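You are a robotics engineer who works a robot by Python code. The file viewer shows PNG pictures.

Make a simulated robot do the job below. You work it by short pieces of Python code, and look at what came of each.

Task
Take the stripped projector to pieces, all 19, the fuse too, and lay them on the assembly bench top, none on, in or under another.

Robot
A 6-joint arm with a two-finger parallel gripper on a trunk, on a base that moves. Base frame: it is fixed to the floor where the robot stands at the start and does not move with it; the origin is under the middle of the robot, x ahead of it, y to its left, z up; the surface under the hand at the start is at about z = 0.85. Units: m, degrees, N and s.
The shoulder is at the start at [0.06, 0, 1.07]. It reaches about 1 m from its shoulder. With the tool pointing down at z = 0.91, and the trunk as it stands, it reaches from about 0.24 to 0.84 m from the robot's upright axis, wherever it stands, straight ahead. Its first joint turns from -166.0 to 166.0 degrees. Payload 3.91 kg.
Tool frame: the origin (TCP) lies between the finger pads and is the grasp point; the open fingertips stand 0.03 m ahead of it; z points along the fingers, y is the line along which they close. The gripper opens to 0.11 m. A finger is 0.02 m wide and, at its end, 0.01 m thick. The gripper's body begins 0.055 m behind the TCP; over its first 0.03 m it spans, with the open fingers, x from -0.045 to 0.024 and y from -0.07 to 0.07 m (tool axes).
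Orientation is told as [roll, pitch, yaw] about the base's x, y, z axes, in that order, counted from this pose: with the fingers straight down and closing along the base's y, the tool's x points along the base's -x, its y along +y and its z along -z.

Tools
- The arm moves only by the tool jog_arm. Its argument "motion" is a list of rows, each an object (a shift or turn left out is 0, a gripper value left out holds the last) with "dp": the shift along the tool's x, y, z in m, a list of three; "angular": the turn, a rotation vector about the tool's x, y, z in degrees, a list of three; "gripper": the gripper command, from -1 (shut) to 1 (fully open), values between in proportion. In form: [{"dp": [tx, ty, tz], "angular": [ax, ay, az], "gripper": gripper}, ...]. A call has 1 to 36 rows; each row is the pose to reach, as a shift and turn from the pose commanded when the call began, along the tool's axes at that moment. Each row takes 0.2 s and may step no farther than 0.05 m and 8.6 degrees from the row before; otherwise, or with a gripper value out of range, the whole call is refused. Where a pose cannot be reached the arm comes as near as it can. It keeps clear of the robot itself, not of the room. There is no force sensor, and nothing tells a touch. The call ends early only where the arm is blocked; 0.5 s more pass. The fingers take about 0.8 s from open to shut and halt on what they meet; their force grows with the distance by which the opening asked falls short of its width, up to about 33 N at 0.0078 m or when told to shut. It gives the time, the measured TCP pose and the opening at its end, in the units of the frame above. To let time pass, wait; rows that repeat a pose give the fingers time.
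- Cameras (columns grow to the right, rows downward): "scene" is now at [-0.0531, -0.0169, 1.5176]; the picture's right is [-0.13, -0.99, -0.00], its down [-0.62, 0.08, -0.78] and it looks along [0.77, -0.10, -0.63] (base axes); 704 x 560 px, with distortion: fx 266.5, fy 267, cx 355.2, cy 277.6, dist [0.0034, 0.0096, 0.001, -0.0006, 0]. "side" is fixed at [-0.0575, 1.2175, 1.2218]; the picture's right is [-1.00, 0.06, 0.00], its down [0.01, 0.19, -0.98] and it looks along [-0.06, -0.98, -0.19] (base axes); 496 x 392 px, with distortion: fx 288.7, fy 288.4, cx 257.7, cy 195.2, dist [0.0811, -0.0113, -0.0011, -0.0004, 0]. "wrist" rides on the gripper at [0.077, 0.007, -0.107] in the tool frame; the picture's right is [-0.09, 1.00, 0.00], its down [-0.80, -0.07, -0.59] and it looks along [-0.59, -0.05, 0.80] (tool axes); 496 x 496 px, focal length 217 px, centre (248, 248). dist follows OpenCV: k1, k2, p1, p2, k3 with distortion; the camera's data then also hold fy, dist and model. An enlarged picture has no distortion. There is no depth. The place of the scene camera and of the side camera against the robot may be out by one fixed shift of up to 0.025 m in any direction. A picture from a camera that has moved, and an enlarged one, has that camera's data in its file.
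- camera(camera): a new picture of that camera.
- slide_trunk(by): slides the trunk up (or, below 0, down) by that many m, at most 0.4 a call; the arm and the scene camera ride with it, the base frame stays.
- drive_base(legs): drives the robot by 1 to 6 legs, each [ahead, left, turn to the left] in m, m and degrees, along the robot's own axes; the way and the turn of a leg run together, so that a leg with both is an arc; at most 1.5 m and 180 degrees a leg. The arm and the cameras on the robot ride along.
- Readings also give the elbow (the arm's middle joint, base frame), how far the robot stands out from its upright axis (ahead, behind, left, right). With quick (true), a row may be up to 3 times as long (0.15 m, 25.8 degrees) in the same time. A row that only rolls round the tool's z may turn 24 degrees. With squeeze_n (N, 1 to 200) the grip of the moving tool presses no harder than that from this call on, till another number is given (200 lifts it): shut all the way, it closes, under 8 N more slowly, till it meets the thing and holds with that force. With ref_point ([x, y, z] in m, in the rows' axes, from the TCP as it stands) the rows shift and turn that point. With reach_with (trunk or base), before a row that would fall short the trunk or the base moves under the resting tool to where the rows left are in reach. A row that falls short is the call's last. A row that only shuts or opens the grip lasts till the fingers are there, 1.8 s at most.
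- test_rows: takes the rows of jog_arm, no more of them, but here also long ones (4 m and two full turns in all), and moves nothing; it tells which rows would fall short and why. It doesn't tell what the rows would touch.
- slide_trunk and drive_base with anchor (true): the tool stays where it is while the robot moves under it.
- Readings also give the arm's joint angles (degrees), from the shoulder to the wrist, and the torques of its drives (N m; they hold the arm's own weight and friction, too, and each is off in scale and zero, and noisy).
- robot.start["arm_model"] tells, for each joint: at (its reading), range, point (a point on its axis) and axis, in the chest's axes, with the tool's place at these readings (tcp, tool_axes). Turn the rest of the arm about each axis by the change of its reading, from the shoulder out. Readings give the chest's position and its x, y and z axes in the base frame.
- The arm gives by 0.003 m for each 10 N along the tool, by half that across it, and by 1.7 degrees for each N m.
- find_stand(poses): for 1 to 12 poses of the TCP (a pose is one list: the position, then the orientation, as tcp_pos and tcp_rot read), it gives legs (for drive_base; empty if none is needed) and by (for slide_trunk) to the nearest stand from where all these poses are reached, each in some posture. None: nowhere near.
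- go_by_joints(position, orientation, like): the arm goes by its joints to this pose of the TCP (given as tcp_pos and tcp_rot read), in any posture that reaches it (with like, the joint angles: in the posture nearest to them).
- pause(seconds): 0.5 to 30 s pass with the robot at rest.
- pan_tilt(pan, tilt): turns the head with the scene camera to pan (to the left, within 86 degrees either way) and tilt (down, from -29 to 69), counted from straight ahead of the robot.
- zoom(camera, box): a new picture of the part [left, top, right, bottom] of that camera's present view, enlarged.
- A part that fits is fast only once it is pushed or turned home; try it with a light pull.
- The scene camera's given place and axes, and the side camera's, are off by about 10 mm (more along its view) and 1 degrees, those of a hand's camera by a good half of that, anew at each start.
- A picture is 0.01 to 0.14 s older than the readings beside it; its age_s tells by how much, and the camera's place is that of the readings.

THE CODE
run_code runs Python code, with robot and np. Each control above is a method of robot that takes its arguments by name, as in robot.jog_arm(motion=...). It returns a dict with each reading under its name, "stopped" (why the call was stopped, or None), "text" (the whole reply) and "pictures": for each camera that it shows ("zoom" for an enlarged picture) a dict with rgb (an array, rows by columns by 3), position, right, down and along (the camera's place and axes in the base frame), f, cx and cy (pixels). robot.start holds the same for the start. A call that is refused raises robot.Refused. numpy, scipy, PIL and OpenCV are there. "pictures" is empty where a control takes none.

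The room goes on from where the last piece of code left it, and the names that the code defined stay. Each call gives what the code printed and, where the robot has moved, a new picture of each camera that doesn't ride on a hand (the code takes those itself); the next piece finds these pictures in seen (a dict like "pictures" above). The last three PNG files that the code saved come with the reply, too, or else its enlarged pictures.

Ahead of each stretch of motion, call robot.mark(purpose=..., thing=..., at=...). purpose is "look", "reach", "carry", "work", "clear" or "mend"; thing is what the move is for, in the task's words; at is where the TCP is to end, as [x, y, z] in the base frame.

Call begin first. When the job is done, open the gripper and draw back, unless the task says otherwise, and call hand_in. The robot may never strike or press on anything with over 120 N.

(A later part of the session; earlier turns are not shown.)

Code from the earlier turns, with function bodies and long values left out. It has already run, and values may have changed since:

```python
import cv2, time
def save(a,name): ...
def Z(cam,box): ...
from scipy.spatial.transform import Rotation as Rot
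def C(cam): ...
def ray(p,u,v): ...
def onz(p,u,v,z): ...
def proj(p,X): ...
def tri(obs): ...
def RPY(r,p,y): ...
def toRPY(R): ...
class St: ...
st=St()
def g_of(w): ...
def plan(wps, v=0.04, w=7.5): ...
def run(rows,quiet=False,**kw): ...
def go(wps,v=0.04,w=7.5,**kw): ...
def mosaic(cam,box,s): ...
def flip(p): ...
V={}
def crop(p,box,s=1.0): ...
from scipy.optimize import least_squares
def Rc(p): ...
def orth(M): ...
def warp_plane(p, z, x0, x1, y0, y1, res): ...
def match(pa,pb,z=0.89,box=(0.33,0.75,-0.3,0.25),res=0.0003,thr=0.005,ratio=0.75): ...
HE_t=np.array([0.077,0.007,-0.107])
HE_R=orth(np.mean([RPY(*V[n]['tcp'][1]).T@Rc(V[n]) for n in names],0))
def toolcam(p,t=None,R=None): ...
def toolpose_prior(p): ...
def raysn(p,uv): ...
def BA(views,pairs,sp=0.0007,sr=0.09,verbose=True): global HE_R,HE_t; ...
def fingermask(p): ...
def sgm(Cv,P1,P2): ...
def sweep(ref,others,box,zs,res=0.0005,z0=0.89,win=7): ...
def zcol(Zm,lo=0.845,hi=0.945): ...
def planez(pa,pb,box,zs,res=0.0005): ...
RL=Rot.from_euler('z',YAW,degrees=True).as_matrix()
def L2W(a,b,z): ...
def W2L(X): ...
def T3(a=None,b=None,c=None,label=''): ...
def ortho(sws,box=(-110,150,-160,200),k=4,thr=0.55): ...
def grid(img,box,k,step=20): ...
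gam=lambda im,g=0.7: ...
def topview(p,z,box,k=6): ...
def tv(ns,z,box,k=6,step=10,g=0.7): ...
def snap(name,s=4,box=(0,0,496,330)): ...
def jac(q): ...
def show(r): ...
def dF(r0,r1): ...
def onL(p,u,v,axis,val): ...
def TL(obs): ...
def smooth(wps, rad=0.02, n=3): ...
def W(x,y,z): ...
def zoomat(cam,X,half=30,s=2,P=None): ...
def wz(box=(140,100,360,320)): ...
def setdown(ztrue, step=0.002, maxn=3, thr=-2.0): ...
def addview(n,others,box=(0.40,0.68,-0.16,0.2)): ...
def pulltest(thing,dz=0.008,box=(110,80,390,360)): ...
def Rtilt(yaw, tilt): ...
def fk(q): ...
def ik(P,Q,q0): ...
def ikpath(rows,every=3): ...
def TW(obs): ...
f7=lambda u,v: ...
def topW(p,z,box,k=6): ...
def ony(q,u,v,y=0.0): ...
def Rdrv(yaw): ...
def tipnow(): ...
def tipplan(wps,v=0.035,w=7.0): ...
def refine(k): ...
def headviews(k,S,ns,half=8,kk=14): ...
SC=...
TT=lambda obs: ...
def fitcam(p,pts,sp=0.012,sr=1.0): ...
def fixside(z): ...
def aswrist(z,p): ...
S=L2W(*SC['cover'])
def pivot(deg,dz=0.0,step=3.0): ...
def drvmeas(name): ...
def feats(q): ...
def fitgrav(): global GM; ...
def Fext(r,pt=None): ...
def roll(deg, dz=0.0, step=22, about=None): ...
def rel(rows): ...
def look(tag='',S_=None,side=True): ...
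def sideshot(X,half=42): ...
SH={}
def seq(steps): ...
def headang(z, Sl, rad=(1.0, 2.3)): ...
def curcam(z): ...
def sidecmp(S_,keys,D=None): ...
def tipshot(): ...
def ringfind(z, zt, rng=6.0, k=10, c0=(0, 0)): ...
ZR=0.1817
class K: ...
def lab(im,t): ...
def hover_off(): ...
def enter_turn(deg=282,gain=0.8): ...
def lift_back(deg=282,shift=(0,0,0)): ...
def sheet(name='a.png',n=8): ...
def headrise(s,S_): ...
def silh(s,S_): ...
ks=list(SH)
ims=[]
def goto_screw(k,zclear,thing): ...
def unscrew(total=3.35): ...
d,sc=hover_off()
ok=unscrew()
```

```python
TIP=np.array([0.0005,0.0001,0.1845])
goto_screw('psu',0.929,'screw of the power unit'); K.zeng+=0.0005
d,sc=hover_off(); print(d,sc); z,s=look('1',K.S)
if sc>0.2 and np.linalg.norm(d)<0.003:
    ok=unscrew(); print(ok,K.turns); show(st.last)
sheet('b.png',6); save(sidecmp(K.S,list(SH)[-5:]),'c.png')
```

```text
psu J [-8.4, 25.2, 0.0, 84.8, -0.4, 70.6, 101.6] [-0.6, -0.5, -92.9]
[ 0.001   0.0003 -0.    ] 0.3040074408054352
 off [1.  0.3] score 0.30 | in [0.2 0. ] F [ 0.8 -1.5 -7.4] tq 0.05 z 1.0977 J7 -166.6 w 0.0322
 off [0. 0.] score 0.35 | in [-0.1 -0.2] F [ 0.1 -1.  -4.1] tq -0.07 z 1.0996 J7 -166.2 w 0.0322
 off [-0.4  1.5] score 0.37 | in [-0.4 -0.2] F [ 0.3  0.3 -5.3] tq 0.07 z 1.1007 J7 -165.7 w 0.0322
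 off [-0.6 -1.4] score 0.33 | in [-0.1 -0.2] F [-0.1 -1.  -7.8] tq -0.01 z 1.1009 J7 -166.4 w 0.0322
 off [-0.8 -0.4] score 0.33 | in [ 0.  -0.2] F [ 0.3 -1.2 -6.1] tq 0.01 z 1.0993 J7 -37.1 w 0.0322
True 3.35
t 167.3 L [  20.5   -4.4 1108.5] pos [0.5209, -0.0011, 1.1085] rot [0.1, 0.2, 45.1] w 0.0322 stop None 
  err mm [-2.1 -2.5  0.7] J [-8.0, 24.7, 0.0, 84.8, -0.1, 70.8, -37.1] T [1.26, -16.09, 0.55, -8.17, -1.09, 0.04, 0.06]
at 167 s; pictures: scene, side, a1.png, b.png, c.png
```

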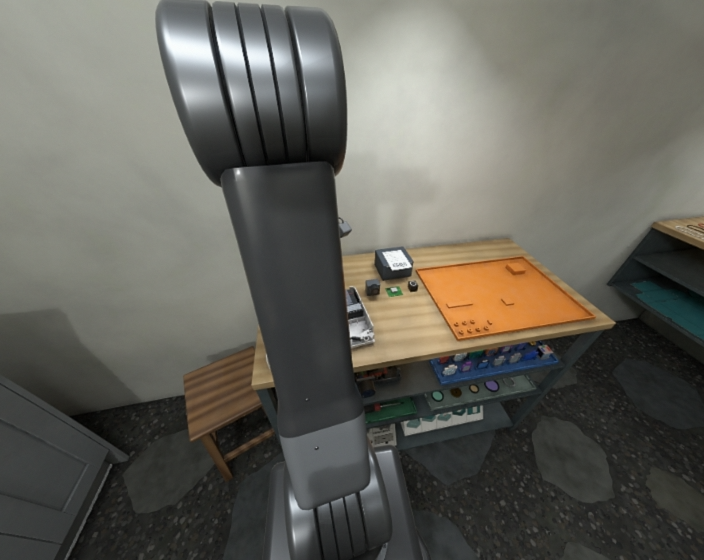

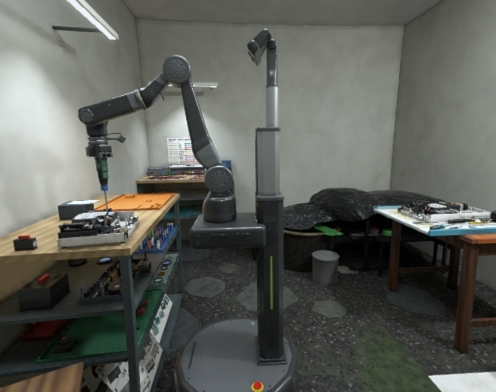

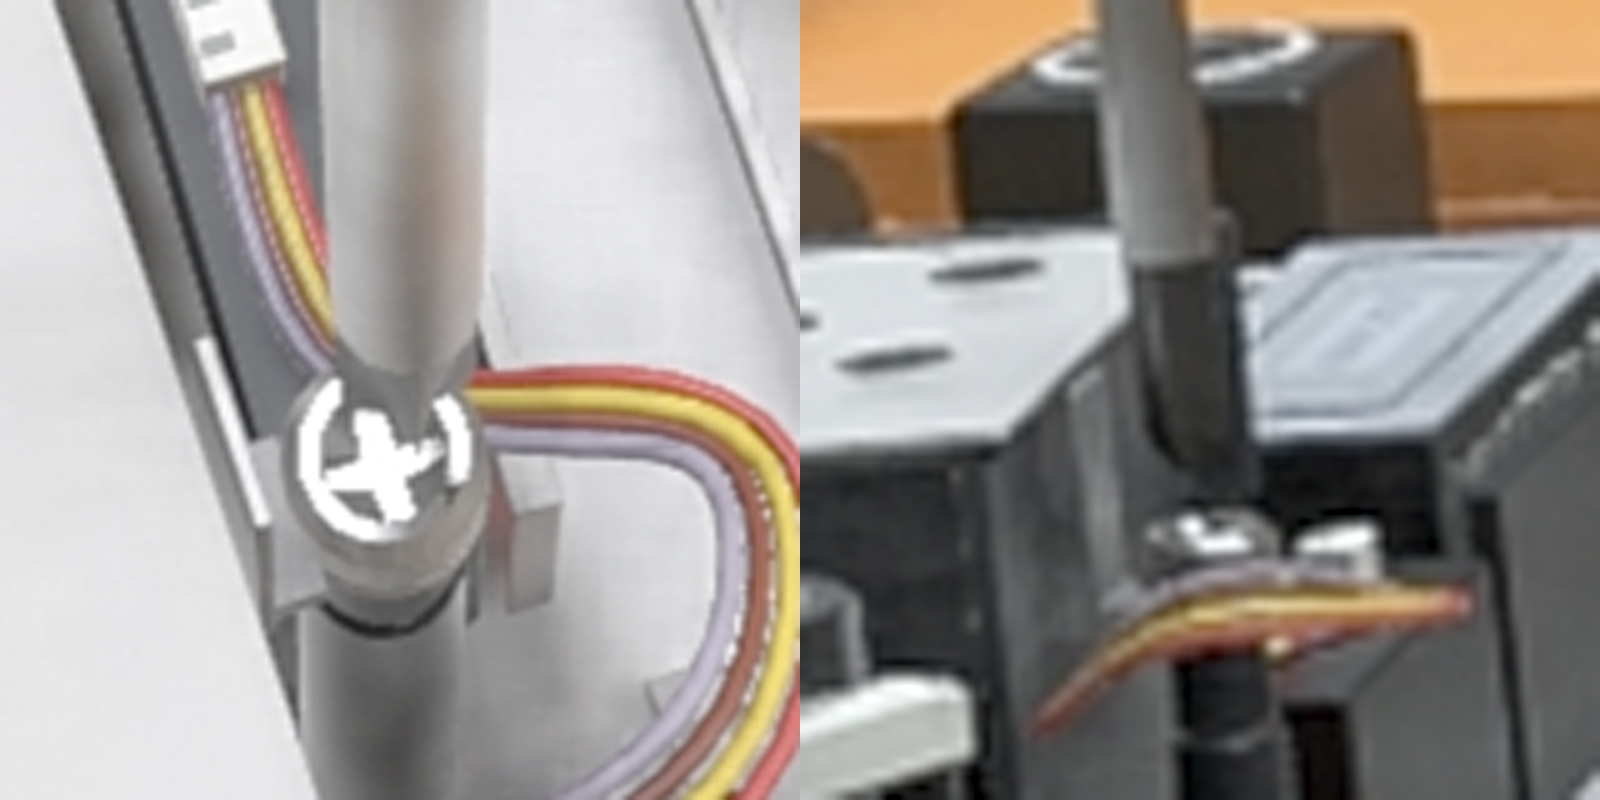

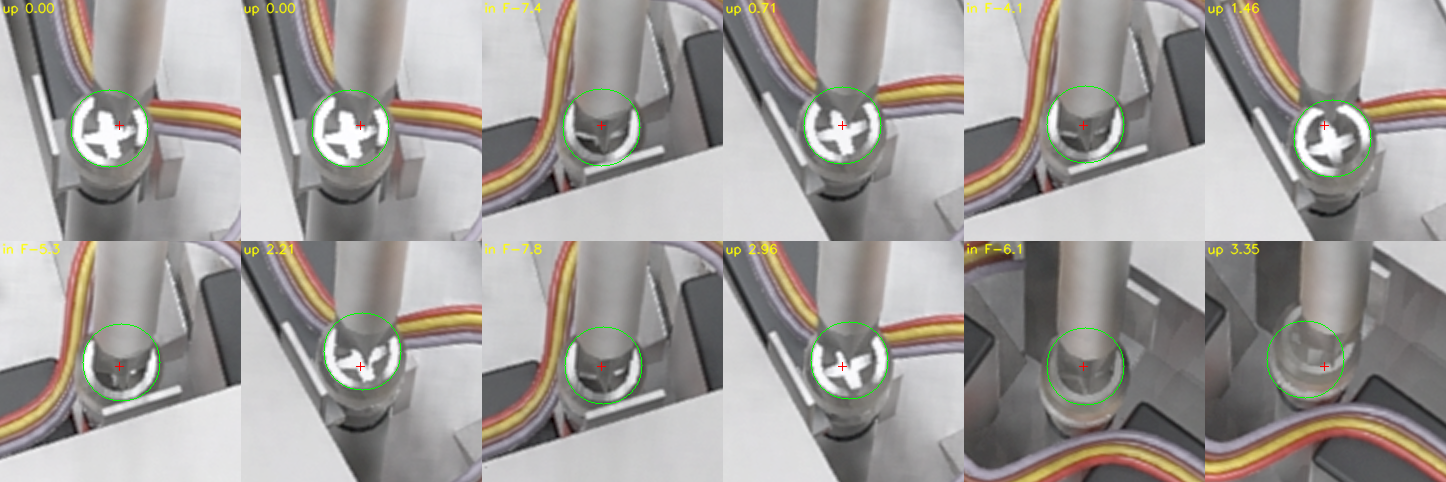

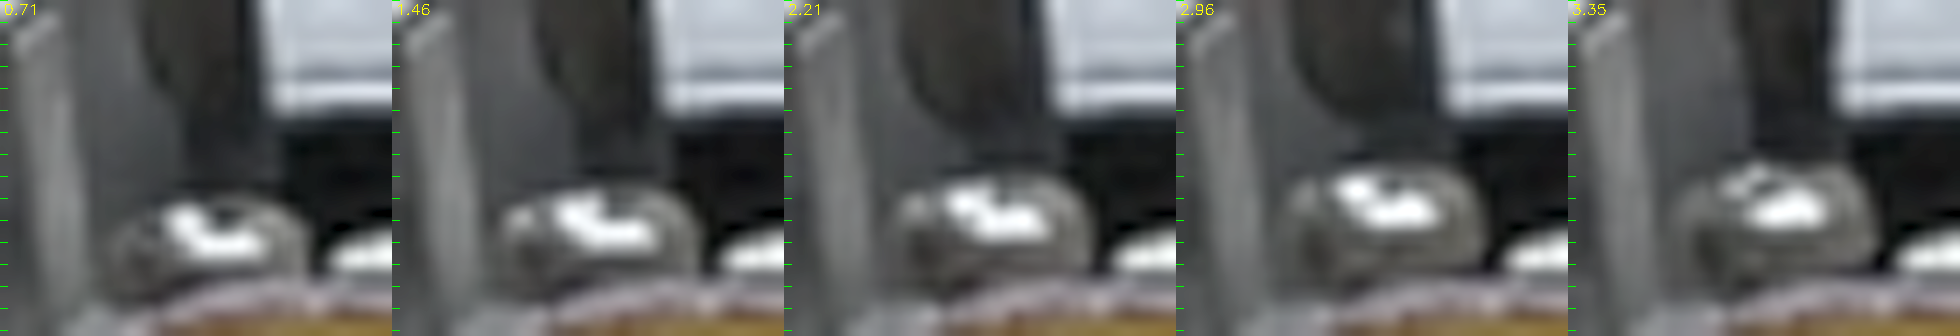

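```python
def planeloc(z,ref,zp,box,k=8,rng=6):
    # z: wrist picture with pose from the readings; returns true minus read (a,b) in mm
    def prep(im):
        g=np.log(cv2.cvtColor(im,cv2.COLOR_RGB2GRAY).astype(np.float32)+10); return np.abs(cv2.GaussianBlur(g,(0,0),1.5)-cv2.GaussianBlur(g,(0,0),5))
    big=(box[0]-rng,box[1]+rng,box[2]-rng,box[3]+rng)
    A=topview(z,zp,big,k); B=topview(V[ref],zp,box,k)
    m=cv2.matchTemplate(cv2.GaussianBlur(prep(A),(0,0),2),cv2.GaussianBlur(prep(B),(0,0),2),cv2.TM_CCOEFF_NORMED); _,mx,_,(j,i)=cv2.minMaxLoc(m)
    return np.array([(i/k-rng),(j/k-rng)]),mx,A
def hover_off_ring():
    gap=st.p[2]-K.zeng-0.0013
    z=tipshot(); c,sc,vis=ringfind(z,ZR+gap); K.vis.append(lab(vis,'up %.2f'%K.turns))
    return st.R@np.array([c[0]-TIP[0],c[1]-TIP[1],0]),sc
def hover_off():
    if not K.cur.startswith('fan') or abs(st.last['joint angles'][6]-110)>30: return hover_off_ring()
    z=curcam(tipshot()); e,mx,A=planeloc(z,'t4',927.5,(60,104,113,152))
    P_,Q_=np.array(st.last['tcp_pos']),RPY(*st.last['tcp_rot']); tl=W2L(P_+Q_@TIP)+[e[0],e[1],0]; Sl=np.array(SC[K.cur]); d=Sl-tl; d[2]=0
    z['position']=z['position']+RL@np.array([e[0],e[1],0])/1000
    vis=gam(topview(z,Sl[2]+K.turns*0.7,(Sl[0]-12,Sl[0]+12.05,Sl[1]-12,Sl[1]+12.05),10))[:241,:241].copy(); cv2.circle(vis,(120,120),39,(0,255,0),1); K.vis.append(lab(vis,'up %.2f'%K.turns))
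    return RL@d/1000,mx*0.5
_sc=SC['fanB'][:]; SC['fanB']=[67.1,108.0,911.8]
goto_screw('fanB',0.940,'front screw of the exhaust fan'); K.zeng+=0.0005; SC['fanB']=_sc; K.S=L2W(*_sc)
d,sc=hover_off(); print(d@RL,sc); d2,sc2=hover_off_ring(); print(d2@RL,sc2); z,s=look('1',K.S,side=False); sheet('b.png',2)
```

```text
fanB J [-21.0, 30.2, 0.0, 78.1, -0.3, 72.0, 114.0] [-0.3, -0.5, -92.8]
[-0.0011  0.0013  0.    ] 0.30533474683761597
[ 0.0009  0.001  -0.    ] 0.30290040373802185
at 170 s; pictures: scene, side, a1.png, b.png
```

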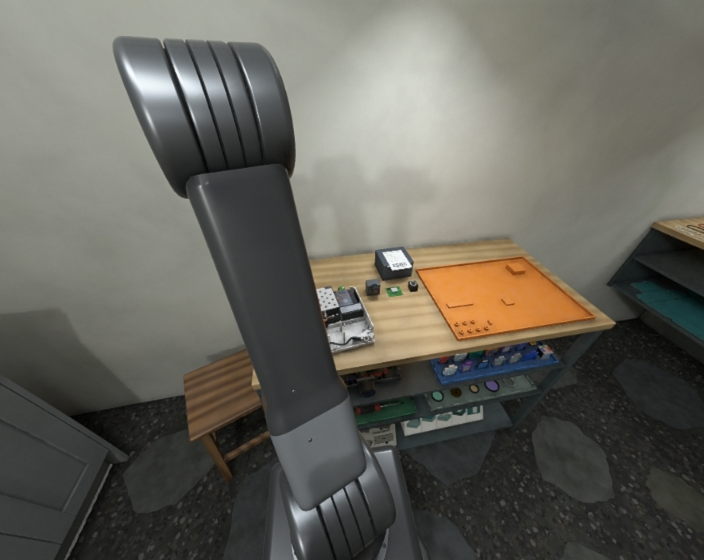

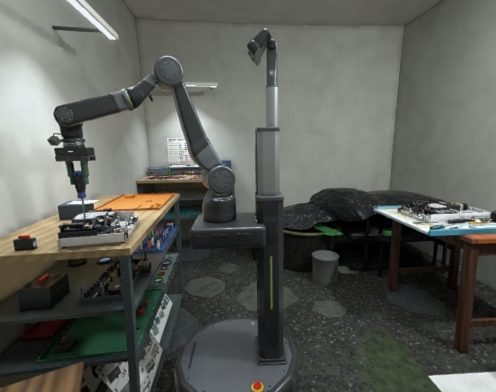

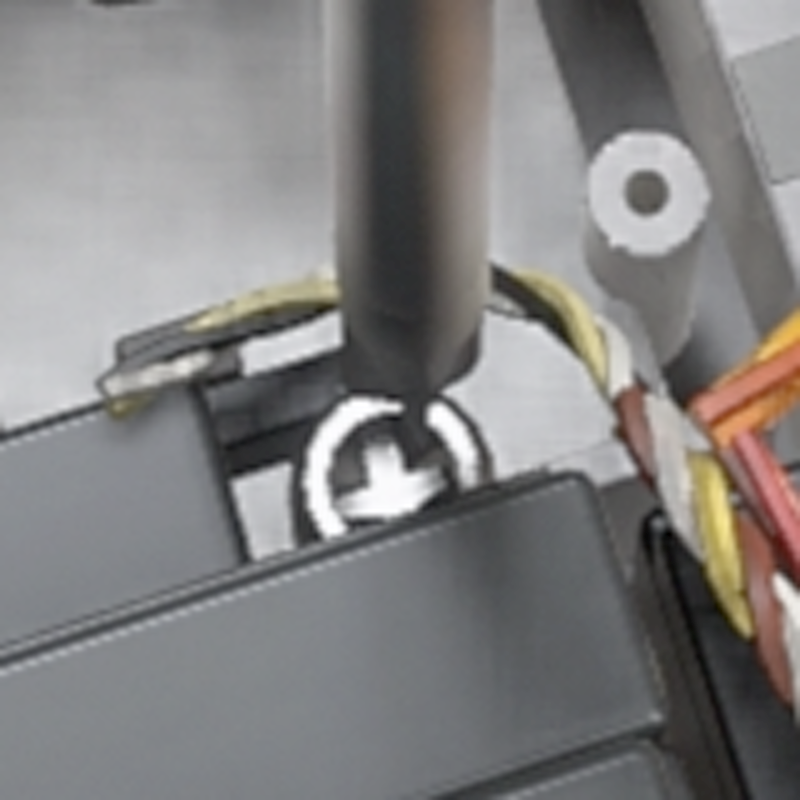

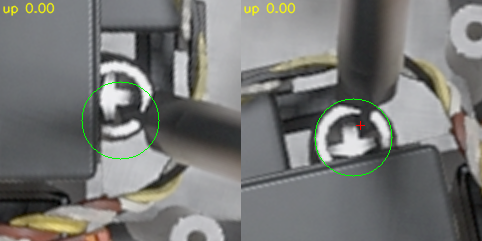

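```python
hover_off=hover_off_ring
ok=unscrew(); print(ok,K.turns); show(st.last); sheet('a.png',6)
if ok:
    _sc=SC['fanA'][:]; SC['fanA']=[95.4,108.6,911.7]
    goto_screw('fanA',0.921,'rear screw of the exhaust fan'); K.zeng+=0.0005; SC['fanA']=_sc; K.S=L2W(*_sc)
    d,sc=hover_off(); print(d@RL,sc); K.vis=[]
    if sc>0.2 and np.linalg.norm(d)<0.003:
        ok=unscrew(); print(ok,K.turns); show(st.last); sheet('b.png',6)
```

```text
off [0.8 1.2] score 0.30 | in [ 0.  -0.4] F [-0.2 -0.6 -7.5] tq 0.05 z 1.0941 J7 -166.1 w 0.0322
 off [-0.5 -0.2] score 0.30 | in [ 0.1 -0.3] F [ 0.2 -0.6 -7.5] tq 0.09 z 1.0942 J7 -165.8 w 0.0321
 off [-0.5  0. ] score 0.32 | in [ 0.2 -0.1] F [ 0.3 -0.5 -8.9] tq 0.02 z 1.0957 J7 -166.0 w 0.0321
 off [-0.2 -0.3] score 0.31 | in [ 0.  -0.4] F [ 0.4 -0.7 -8. ] tq -0.01 z 1.0961 J7 -166.1 w 0.0321
 off [-1.2  0.3] score 0.31 | in [0.4 0.1] F [ 0.3 -1.  -8.6] tq -0.89 z 1.0966 J7 -22.4 w 0.0335
True 3.35
t 199.0 L [  68.2  108.6 1104.3] pos [0.55, 0.1181, 1.1043] rot [0.1, 0.5, 45.0] w 0.0331 stop None 
  err mm [-0.5 -1.3  0.4] J [-21.1, 30.1, 0.0, 77.6, 0.0, 72.7, -24.0] T [1.06, -17.85, 0.34, -8.23, -1.1, 0.05, 0.17]
fanA J [-20.5, 33.8, 0.0, 72.6, -0.4, 74.1, 113.6] [-0.3, -0.6, -93.0]
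[-0.0025  0.0016  0.    ] 0.25262364745140076
at 201 s; pictures: scene, side, a.png
```

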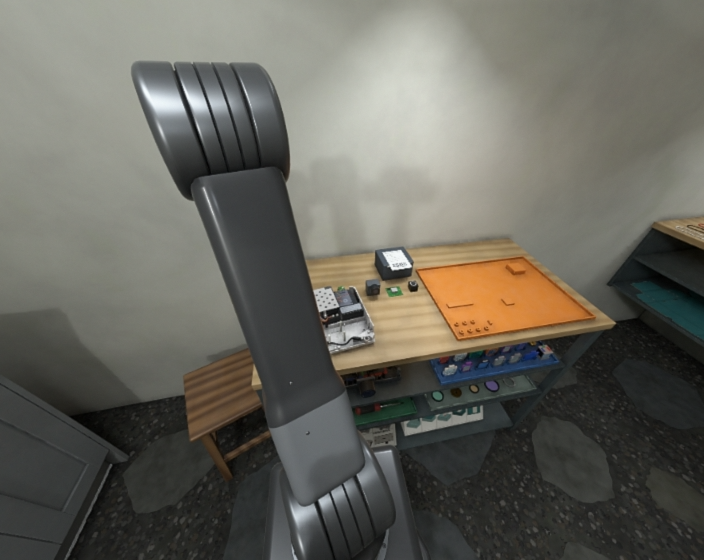

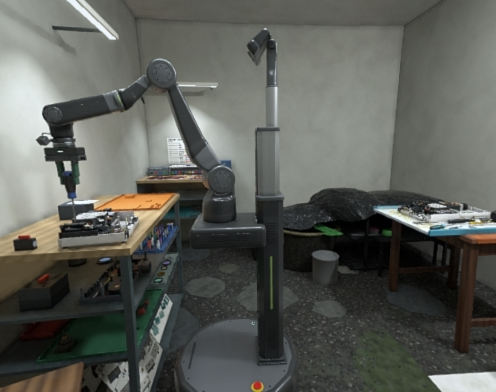

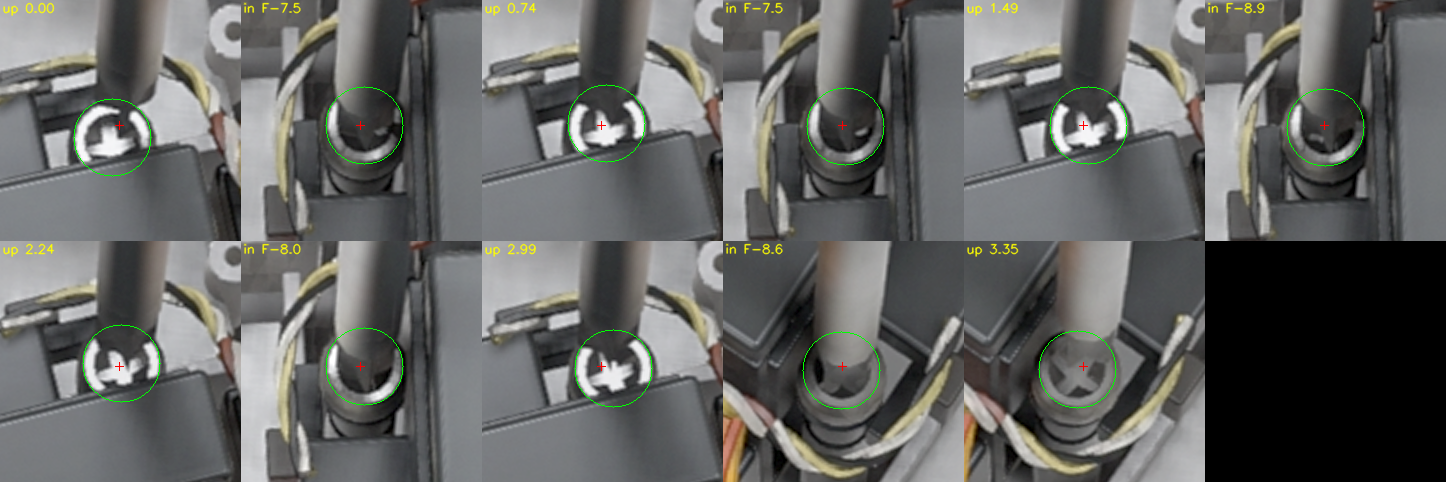

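```python
show(st.last)
p=snap('t5'); save(gam(crop(p,[600,100,1500,1000],1.3)['rgb']),'a.png')
z=flip(Z('wrist',[207,125,290,208])); save(gam(crop(z,[48,48,448,448],3.5)['rgb'],0.6),'b.png')
```

```text
t 200.9 L [  97.8  107.9 1100.7] pos [0.5793, 0.1221, 1.1007] rot [-0.3, -0.6, -93.0] w 0.0331 stop None 
  err mm [ 0.8 -1.2 -0.3] J [-20.5, 33.8, 0.0, 72.6, -0.4, 74.1, 113.6] T [0.96, -20.4, 0.28, -9.05, -1.07, -0.07, 0.05]
at 201 s; pictures: a.png, b.png
```

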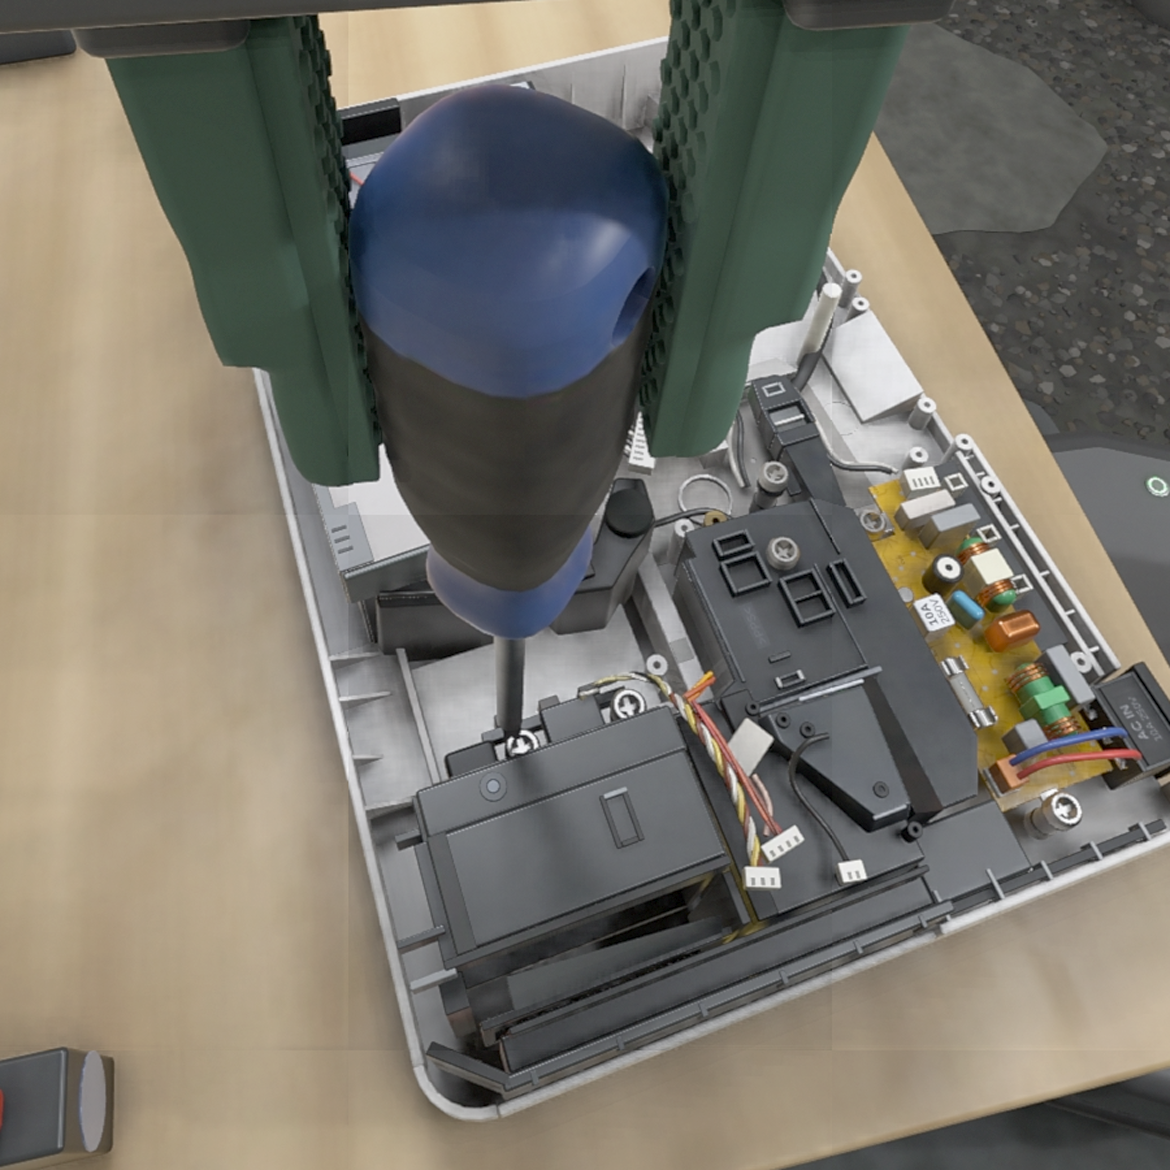

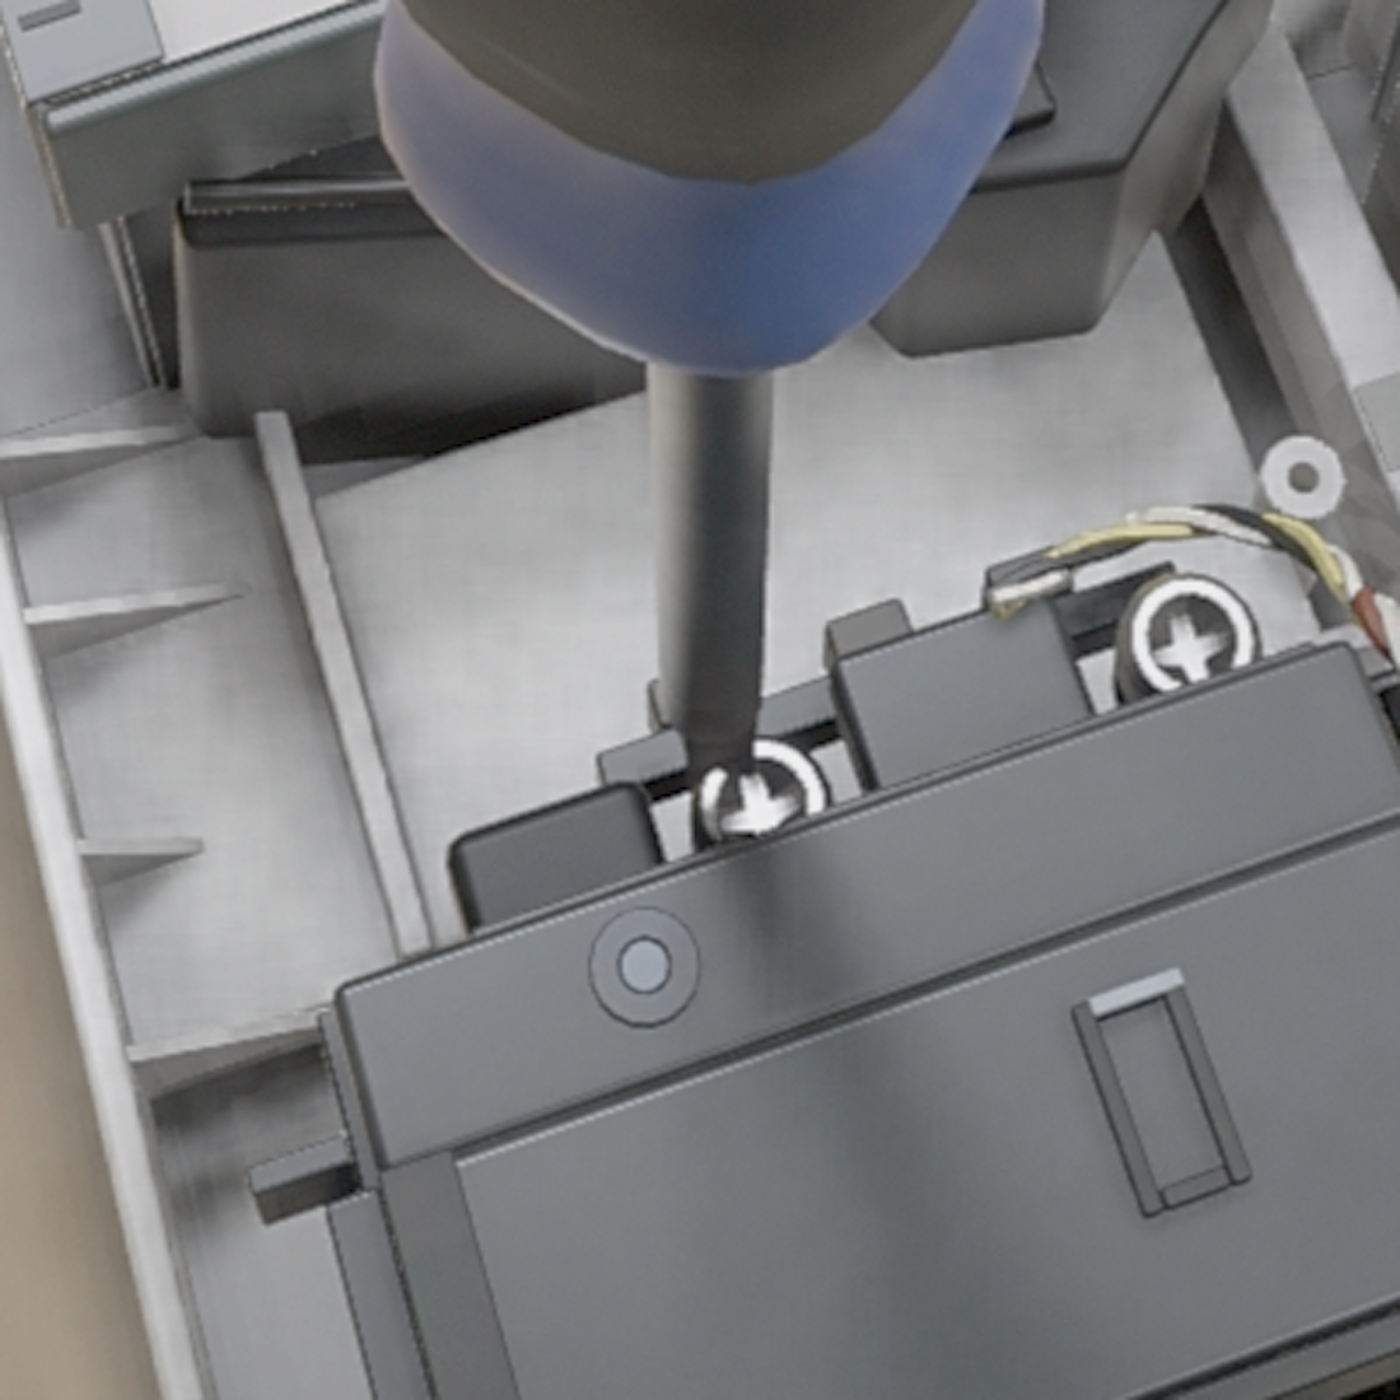

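```python
def locate(n,others,box=(0.42,0.66,-0.14,0.2),sp=0.001,sr=0.15):
    p=V[n]; data=[]
    for o in others:
        m=match(V[o],p,box=box)
        if len(m)>5:
            ra=raysn(V[o],np.array([x[0] for x in m]))@Rc(V[o]).T; data.append((V[o]['position'],ra/np.linalg.norm(ra,axis=1)[:,None],raysn(p,np.array([x[1] for x in m]))))
    P0,Q0=toolpose_prior(p)
    def res(x):
        Q_=Rot.from_rotvec(x[3:]).as_matrix()@Q0; c=P0+x[:3]+Q_@HE_t; out=[x[:3]/sp,x[3:]/np.radians(sr)]
        for o,da,rb in data:
            db=rb@(Q_@HE_R).T; db/=np.linalg.norm(db,axis=1)[:,None]; B=c-o; B/=np.linalg.norm(B); na=np.cross(B,da); nb=np.cross(B,db)
            e=np.sum(na*db,1)/np.sqrt(np.sum(na*na,1)+np.sum(nb*nb,1))/0.0007; out.append(np.sign(e)*np.sqrt(np.log1p(e*e))*0.7)
        return np.concatenate(out)
    s=least_squares(res,np.zeros(6),x_scale=0.001); P_=P0+s.x[:3]; Q_=Rot.from_rotvec(s.x[3:]).as_matrix()@Q0; Cm=Q_@HE_R
    p.update(position=P_+Q_@HE_t,right=Cm[:,0],down=Cm[:,1],along=Cm[:,2],tool=(P_,Q_))
    print(n,[len(d[1]) for d in data],'shift',(s.x[:3]*1000).round(1),np.degrees(s.x[3:]).round(2),'tool L',W2L(P_).round(1),toRPY(Q_).round(2),'cmd L',W2L(st.p).round(1)); return P_,Q_
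locate('t5',['w3','l1','t1','t4','t3'])
V['t5z']=aswrist(crop(z,[48,48,448,448],3.5),V['t5'])
for n,uv in (('t4',(1014,354)),('t5',(1088.5,334.6))):
    q=toolcam(V[n]); print(n,[ (onz(q,*uv,zz)*1000).round(1) for zz in (-0.006,-0.004,-0.002)])
rows_=[]
for k,dz in (('fanA',0),('fanB',2.1),('cover',2.1),('duct',2.1)):
    rows_.append(headviews(k,np.array(SC[k])+[0,0,dz],['t5','t5z'],8,18))
save(np.vstack([np.hstack(rows_[:2]),np.hstack(rows_[2:])]),'a.png')
zz=tipshot(); save(gam(crop(zz,[188,188,308,308],8)['rgb'],0.5),'b.png')
```

```text
t5 [41, 30, 29, 78, 34] shift [ 2.1  0.1 -0.3] [ 0.   -0.02 -0.49] tool L [  99.1  108.4 1100. ] [ -0.26  -0.65 -93.48] cmd L [  97.2  109.2 1101. ]
t4 [array([13. , -1.8, -6. ]), array([11.6, -2. , -4. ]), array([10.3, -2.2, -2. ])]
t5 [array([ 10.8, -12. ,  -6. ]), array([  9.4, -12.4,  -4. ]), array([  8. , -12.8,  -2. ])]
at 201 s; pictures: a.png, b.png
```

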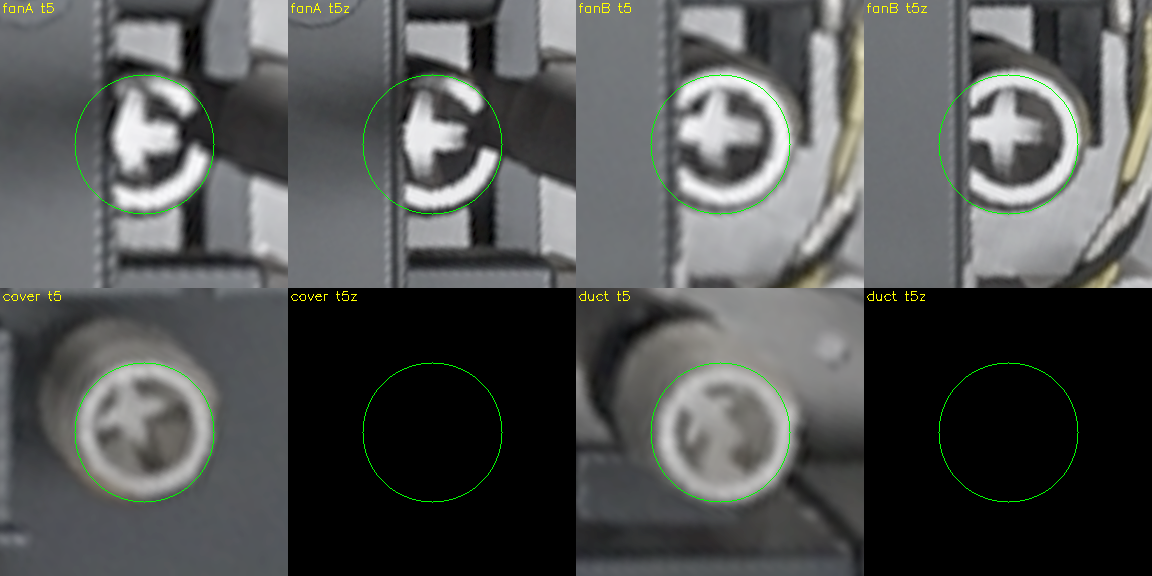

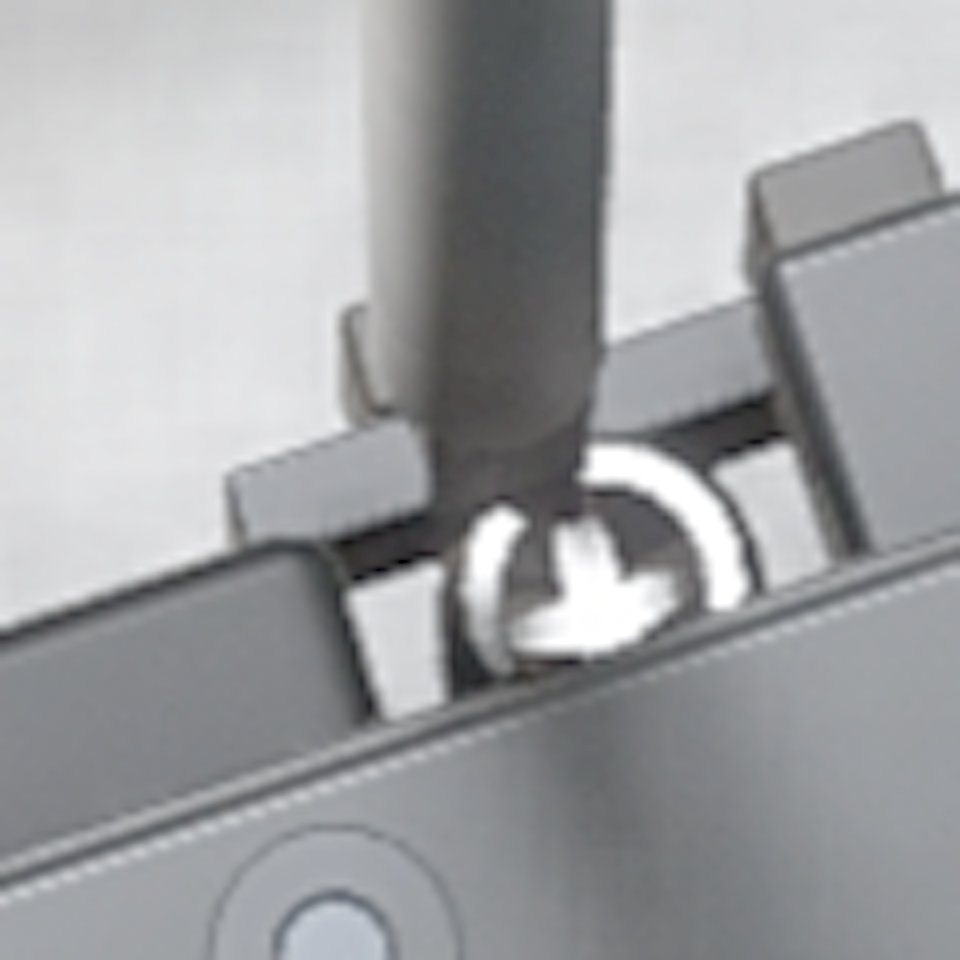

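```python
TIP=np.array([0.0005,-0.0005,0.1845]); K.vis=[]
K.zeng+=0.0006
r=run(seq([('d',RL@np.array([-0.0015,0.0008,0.0006])),('roll',-39)]),quiet=True); print(r['joint angles'])
robot.mark(purpose='work',thing=K.thing,at=[float(st.p[0]),float(st.p[1]),float(K.zeng)])
_et=enter_turn
def enter_turn(deg=282,gain=0.8):
    ok=_et(deg,gain); tq=Fext(st.last,TIP)[1]
    if abs(tq)>0.35: print('TORQUE',tq); return False
    return ok
ok=enter_turn(st.last['joint angles'][6]+166)
if ok:
    lift_back(282); hover_off()
sheet(n=6); print(ok,K.turns)
```

```text
[-20.5, 33.7, 0.0, 72.5, -0.2, 74.4, 152.6]
 off [-0.9  0.4] score 0.29 | in [0.2 0.5] F [ 0.6 -0.7 -7.9] tq 0.02 z 1.0937 J7 -166.1 w 0.0331
True 0.8516666666666667
at 209 s; pictures: scene, side, a.png
```

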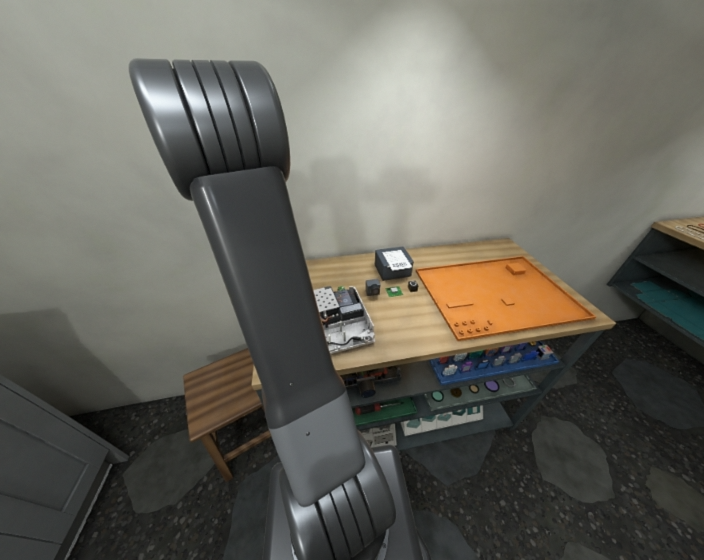

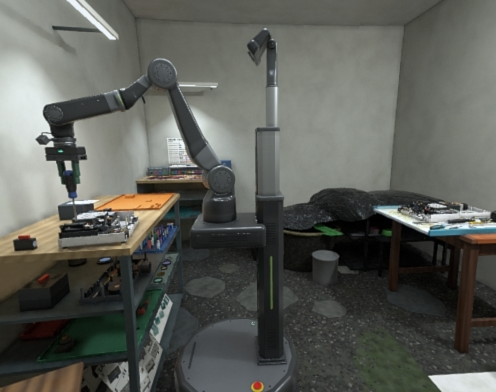

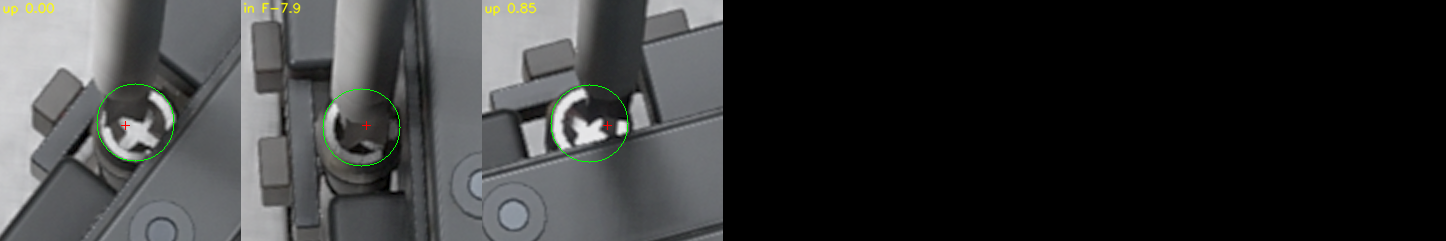

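```python
TIP=np.array([0.0007,0.0,0.1845]); K.zeng+=0.0007
def more(deg):
    r=run(seq([('roll',deg)]),quiet=True); F,tq=Fext(r,TIP); c,sc,vis=ringfind(tipshot(),ZR); K.turns+=deg/360; K.vis.append(lab(vis,'in %.2f tq%.2f'%(K.turns,tq)))
    print('  more',round(K.turns,2),'F',F,'tq',tq,'w',r['grip_width'],'J7',r['joint angles'][6],((c-TIP[:2])*1000).round(1)); return abs(tq)<0.35
ok=True
for i in range(2):
    ok=ok and enter_turn(st.last['joint angles'][6]+166)
    if ok: lift_back(282)
if ok: ok=enter_turn((2.96-K.turns)*360+12)
if ok: ok=more(23)
if ok: ok=more(st.last['joint angles'][6]+167)
print(ok,K.turns); sheet(n=6)
```

```text
off [ 1.3 -0.3] score 0.29 | in [0.2 0.2] F [ 0.5 -0.9 -4.9] tq 0.02 z 1.0959 J7 -166.2 w 0.0331
 off [-0.4 -0.9] score 0.26 | in [0.1 0.2] F [ 0.1 -1.5 -6. ] tq 0.06 z 1.0962 J7 -166.0 w 0.0331
 off [-0.4  0.7] score 0.28 | in [0.4 0. ] F [ 0.9 -2.1 -7.1] tq 0.08 z 1.0964 J7 -115.3 w 0.0331
  more 3.02 F [ 0.4 -1.1 -7.9] tq -0.09 w 0.0331 J7 -138.1 [0.3 0.1]
  more 3.1 F [ 0.  -0.5 -5.4] tq 0.02 w 0.0331 J7 -167.2 [0.2 0.1]
True 3.104166666666667
at 226 s; pictures: scene, side, a.png
```

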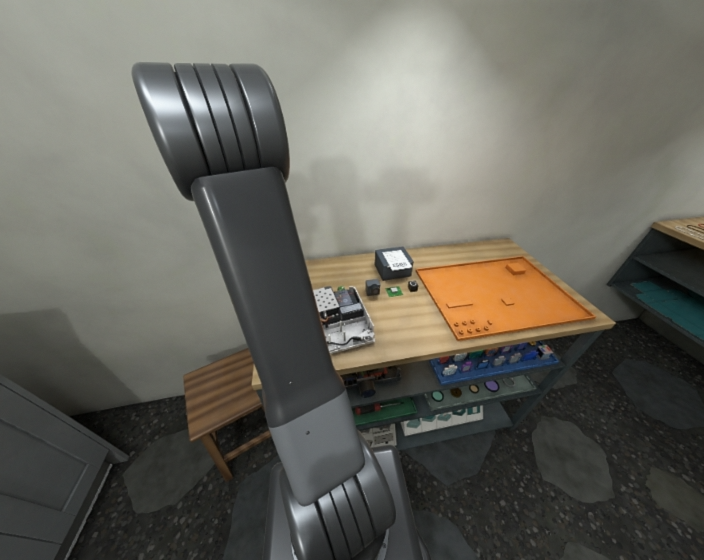

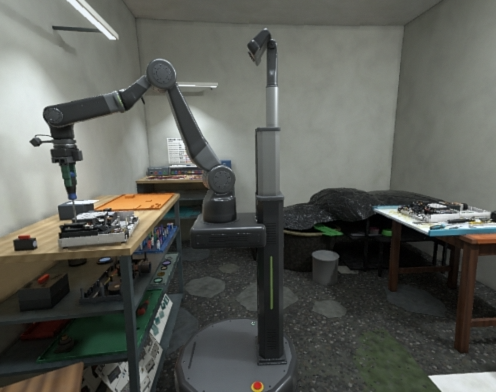

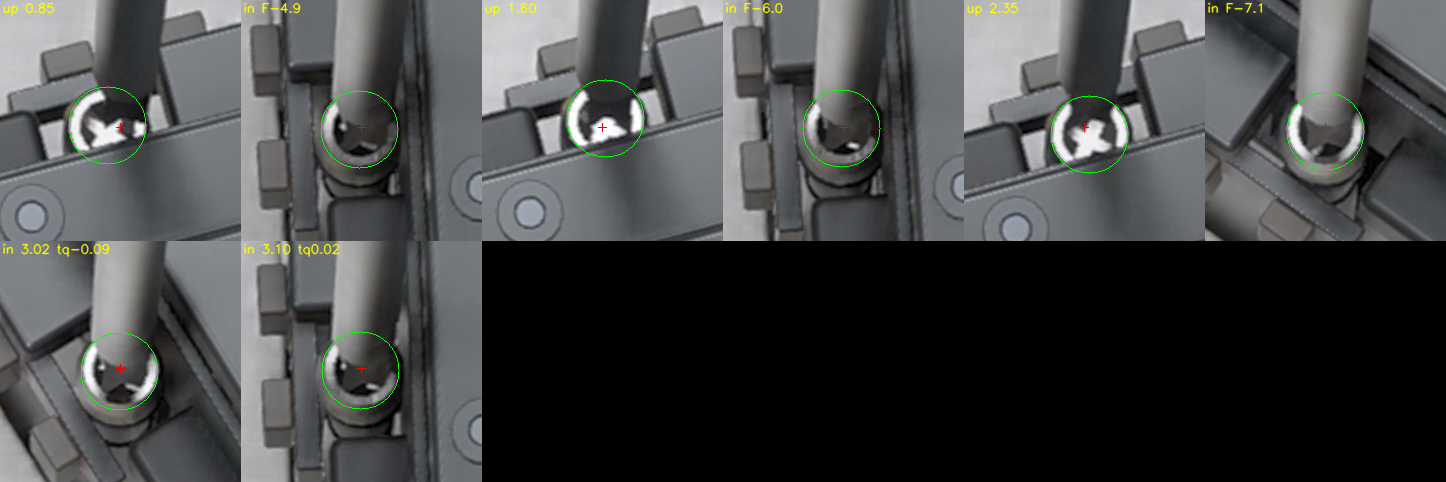

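```python
def subshift(A,B):
    # shift of patch B against A, in px
    f=lambda im: cv2.GaussianBlur(np.log(cv2.cvtColor(im,cv2.COLOR_RGB2GRAY).astype(np.float32)+10),(0,0),1)
    m=cv2.matchTemplate(f(B),f(A),cv2.TM_CCOEFF_NORMED); _,mx,_,(j,i)=cv2.minMaxLoc(m); return np.array([i,j]),mx
def wobble(axis=0,amp=0.0025):
    d=RL[:,axis]*amp; out=[]
    for s_ in (-1,2):
        r=run(seq([('d',d*s_)]),quiet=True); z=tipshot(); c,sc,vis=ringfind(z,ZR,k=10); out.append((z,c)); print(Fext(r,TIP),c*1000)
    ims=[]
    for z,c in out:
        g=(np.arange(401)-200)/20/1000; X,Y=np.meshgrid(g+c[0],-g+c[1],indexing='ij'); uv=proj(z,np.stack([X.ravel(),Y.ravel(),np.full(X.size,ZR)],1)).astype(np.float32)
        ims.append(gam(cv2.remap(z['rgb'],uv[:,0].reshape(X.shape),uv[:,1].reshape(X.shape),cv2.INTER_CUBIC),0.55))
    A,B=[i.astype(float).mean(2) for i in ims]
    save(cv2.resize(np.hstack(ims+[np.stack([A,B,B],-1).astype(np.uint8)]),None,fx=1.5,fy=1.5),'a.png'); return d
dw=wobble()
```

```text
(array([-1.4, -1.6, -5.4]), -0.01) [0.9 0. ]
(array([ 1.4, -0.9, -4.4]), 0.06) [0.8 0. ]
at 227 s; pictures: scene, side, a.png
```

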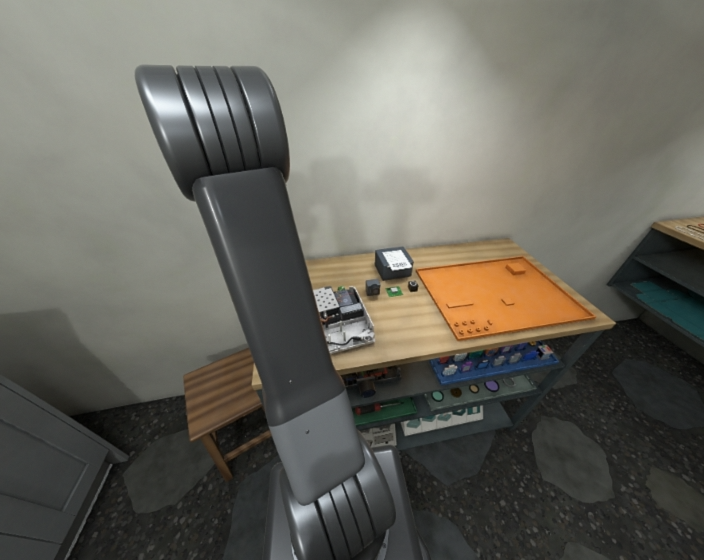

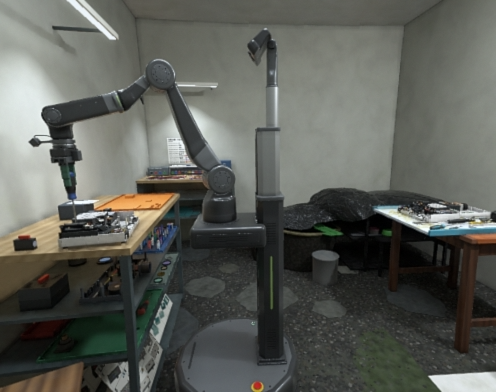

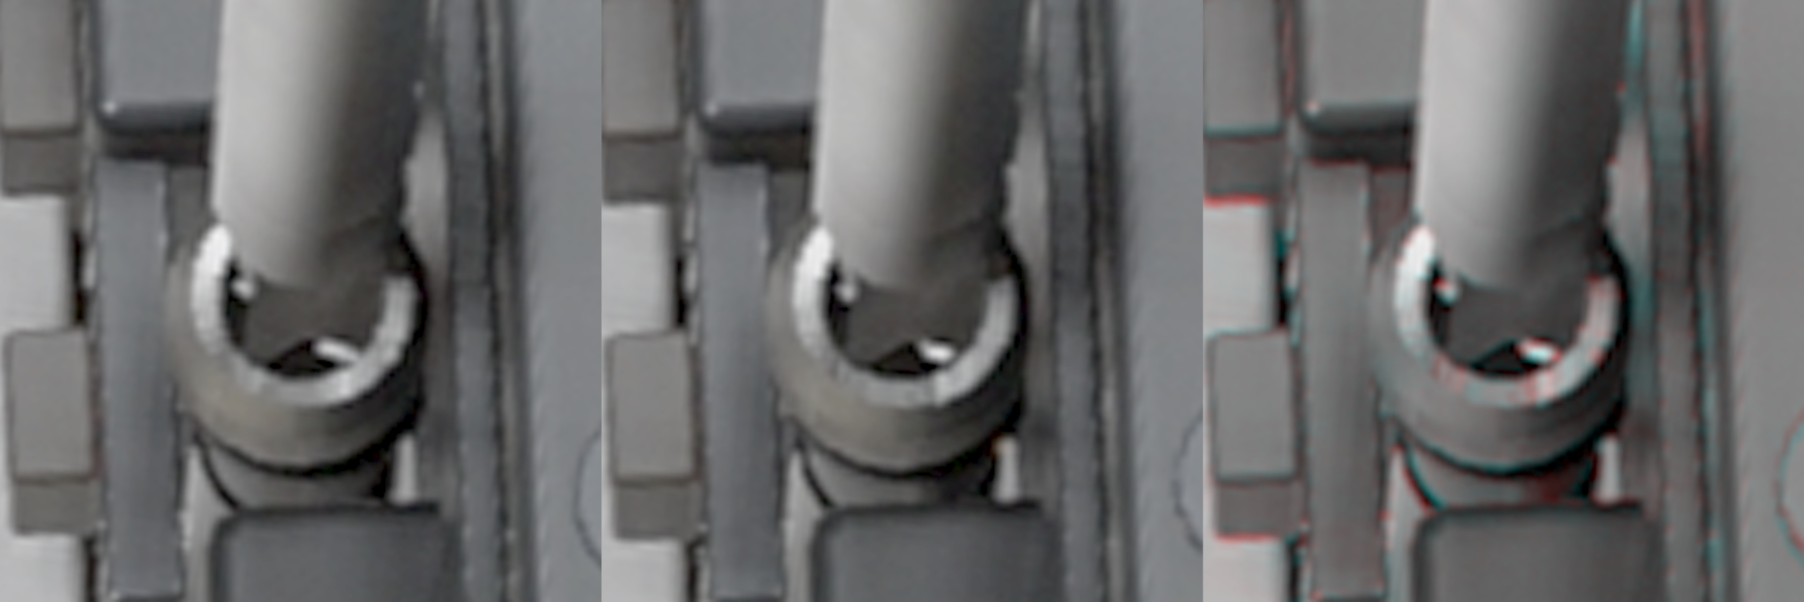

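```python
K.zeng=st.p[2]+0.0005
lift_back(192,shift=-dw)
ok=enter_turn(35)
if ok: ok=more(47)
if ok: ok=more(94)
print(ok,K.turns); sheet('b.png',n=6)
```

```text
off [0.2 0.2] score 0.38 | in [-6.3 -0.1] F [  0.7  -0.6 -13.1] tq 0.02 z 1.0995 J7 -10.1 w 0.0331
NOT SEATED?
False 3.104166666666667
at 231 s; pictures: scene, side, b.png
```

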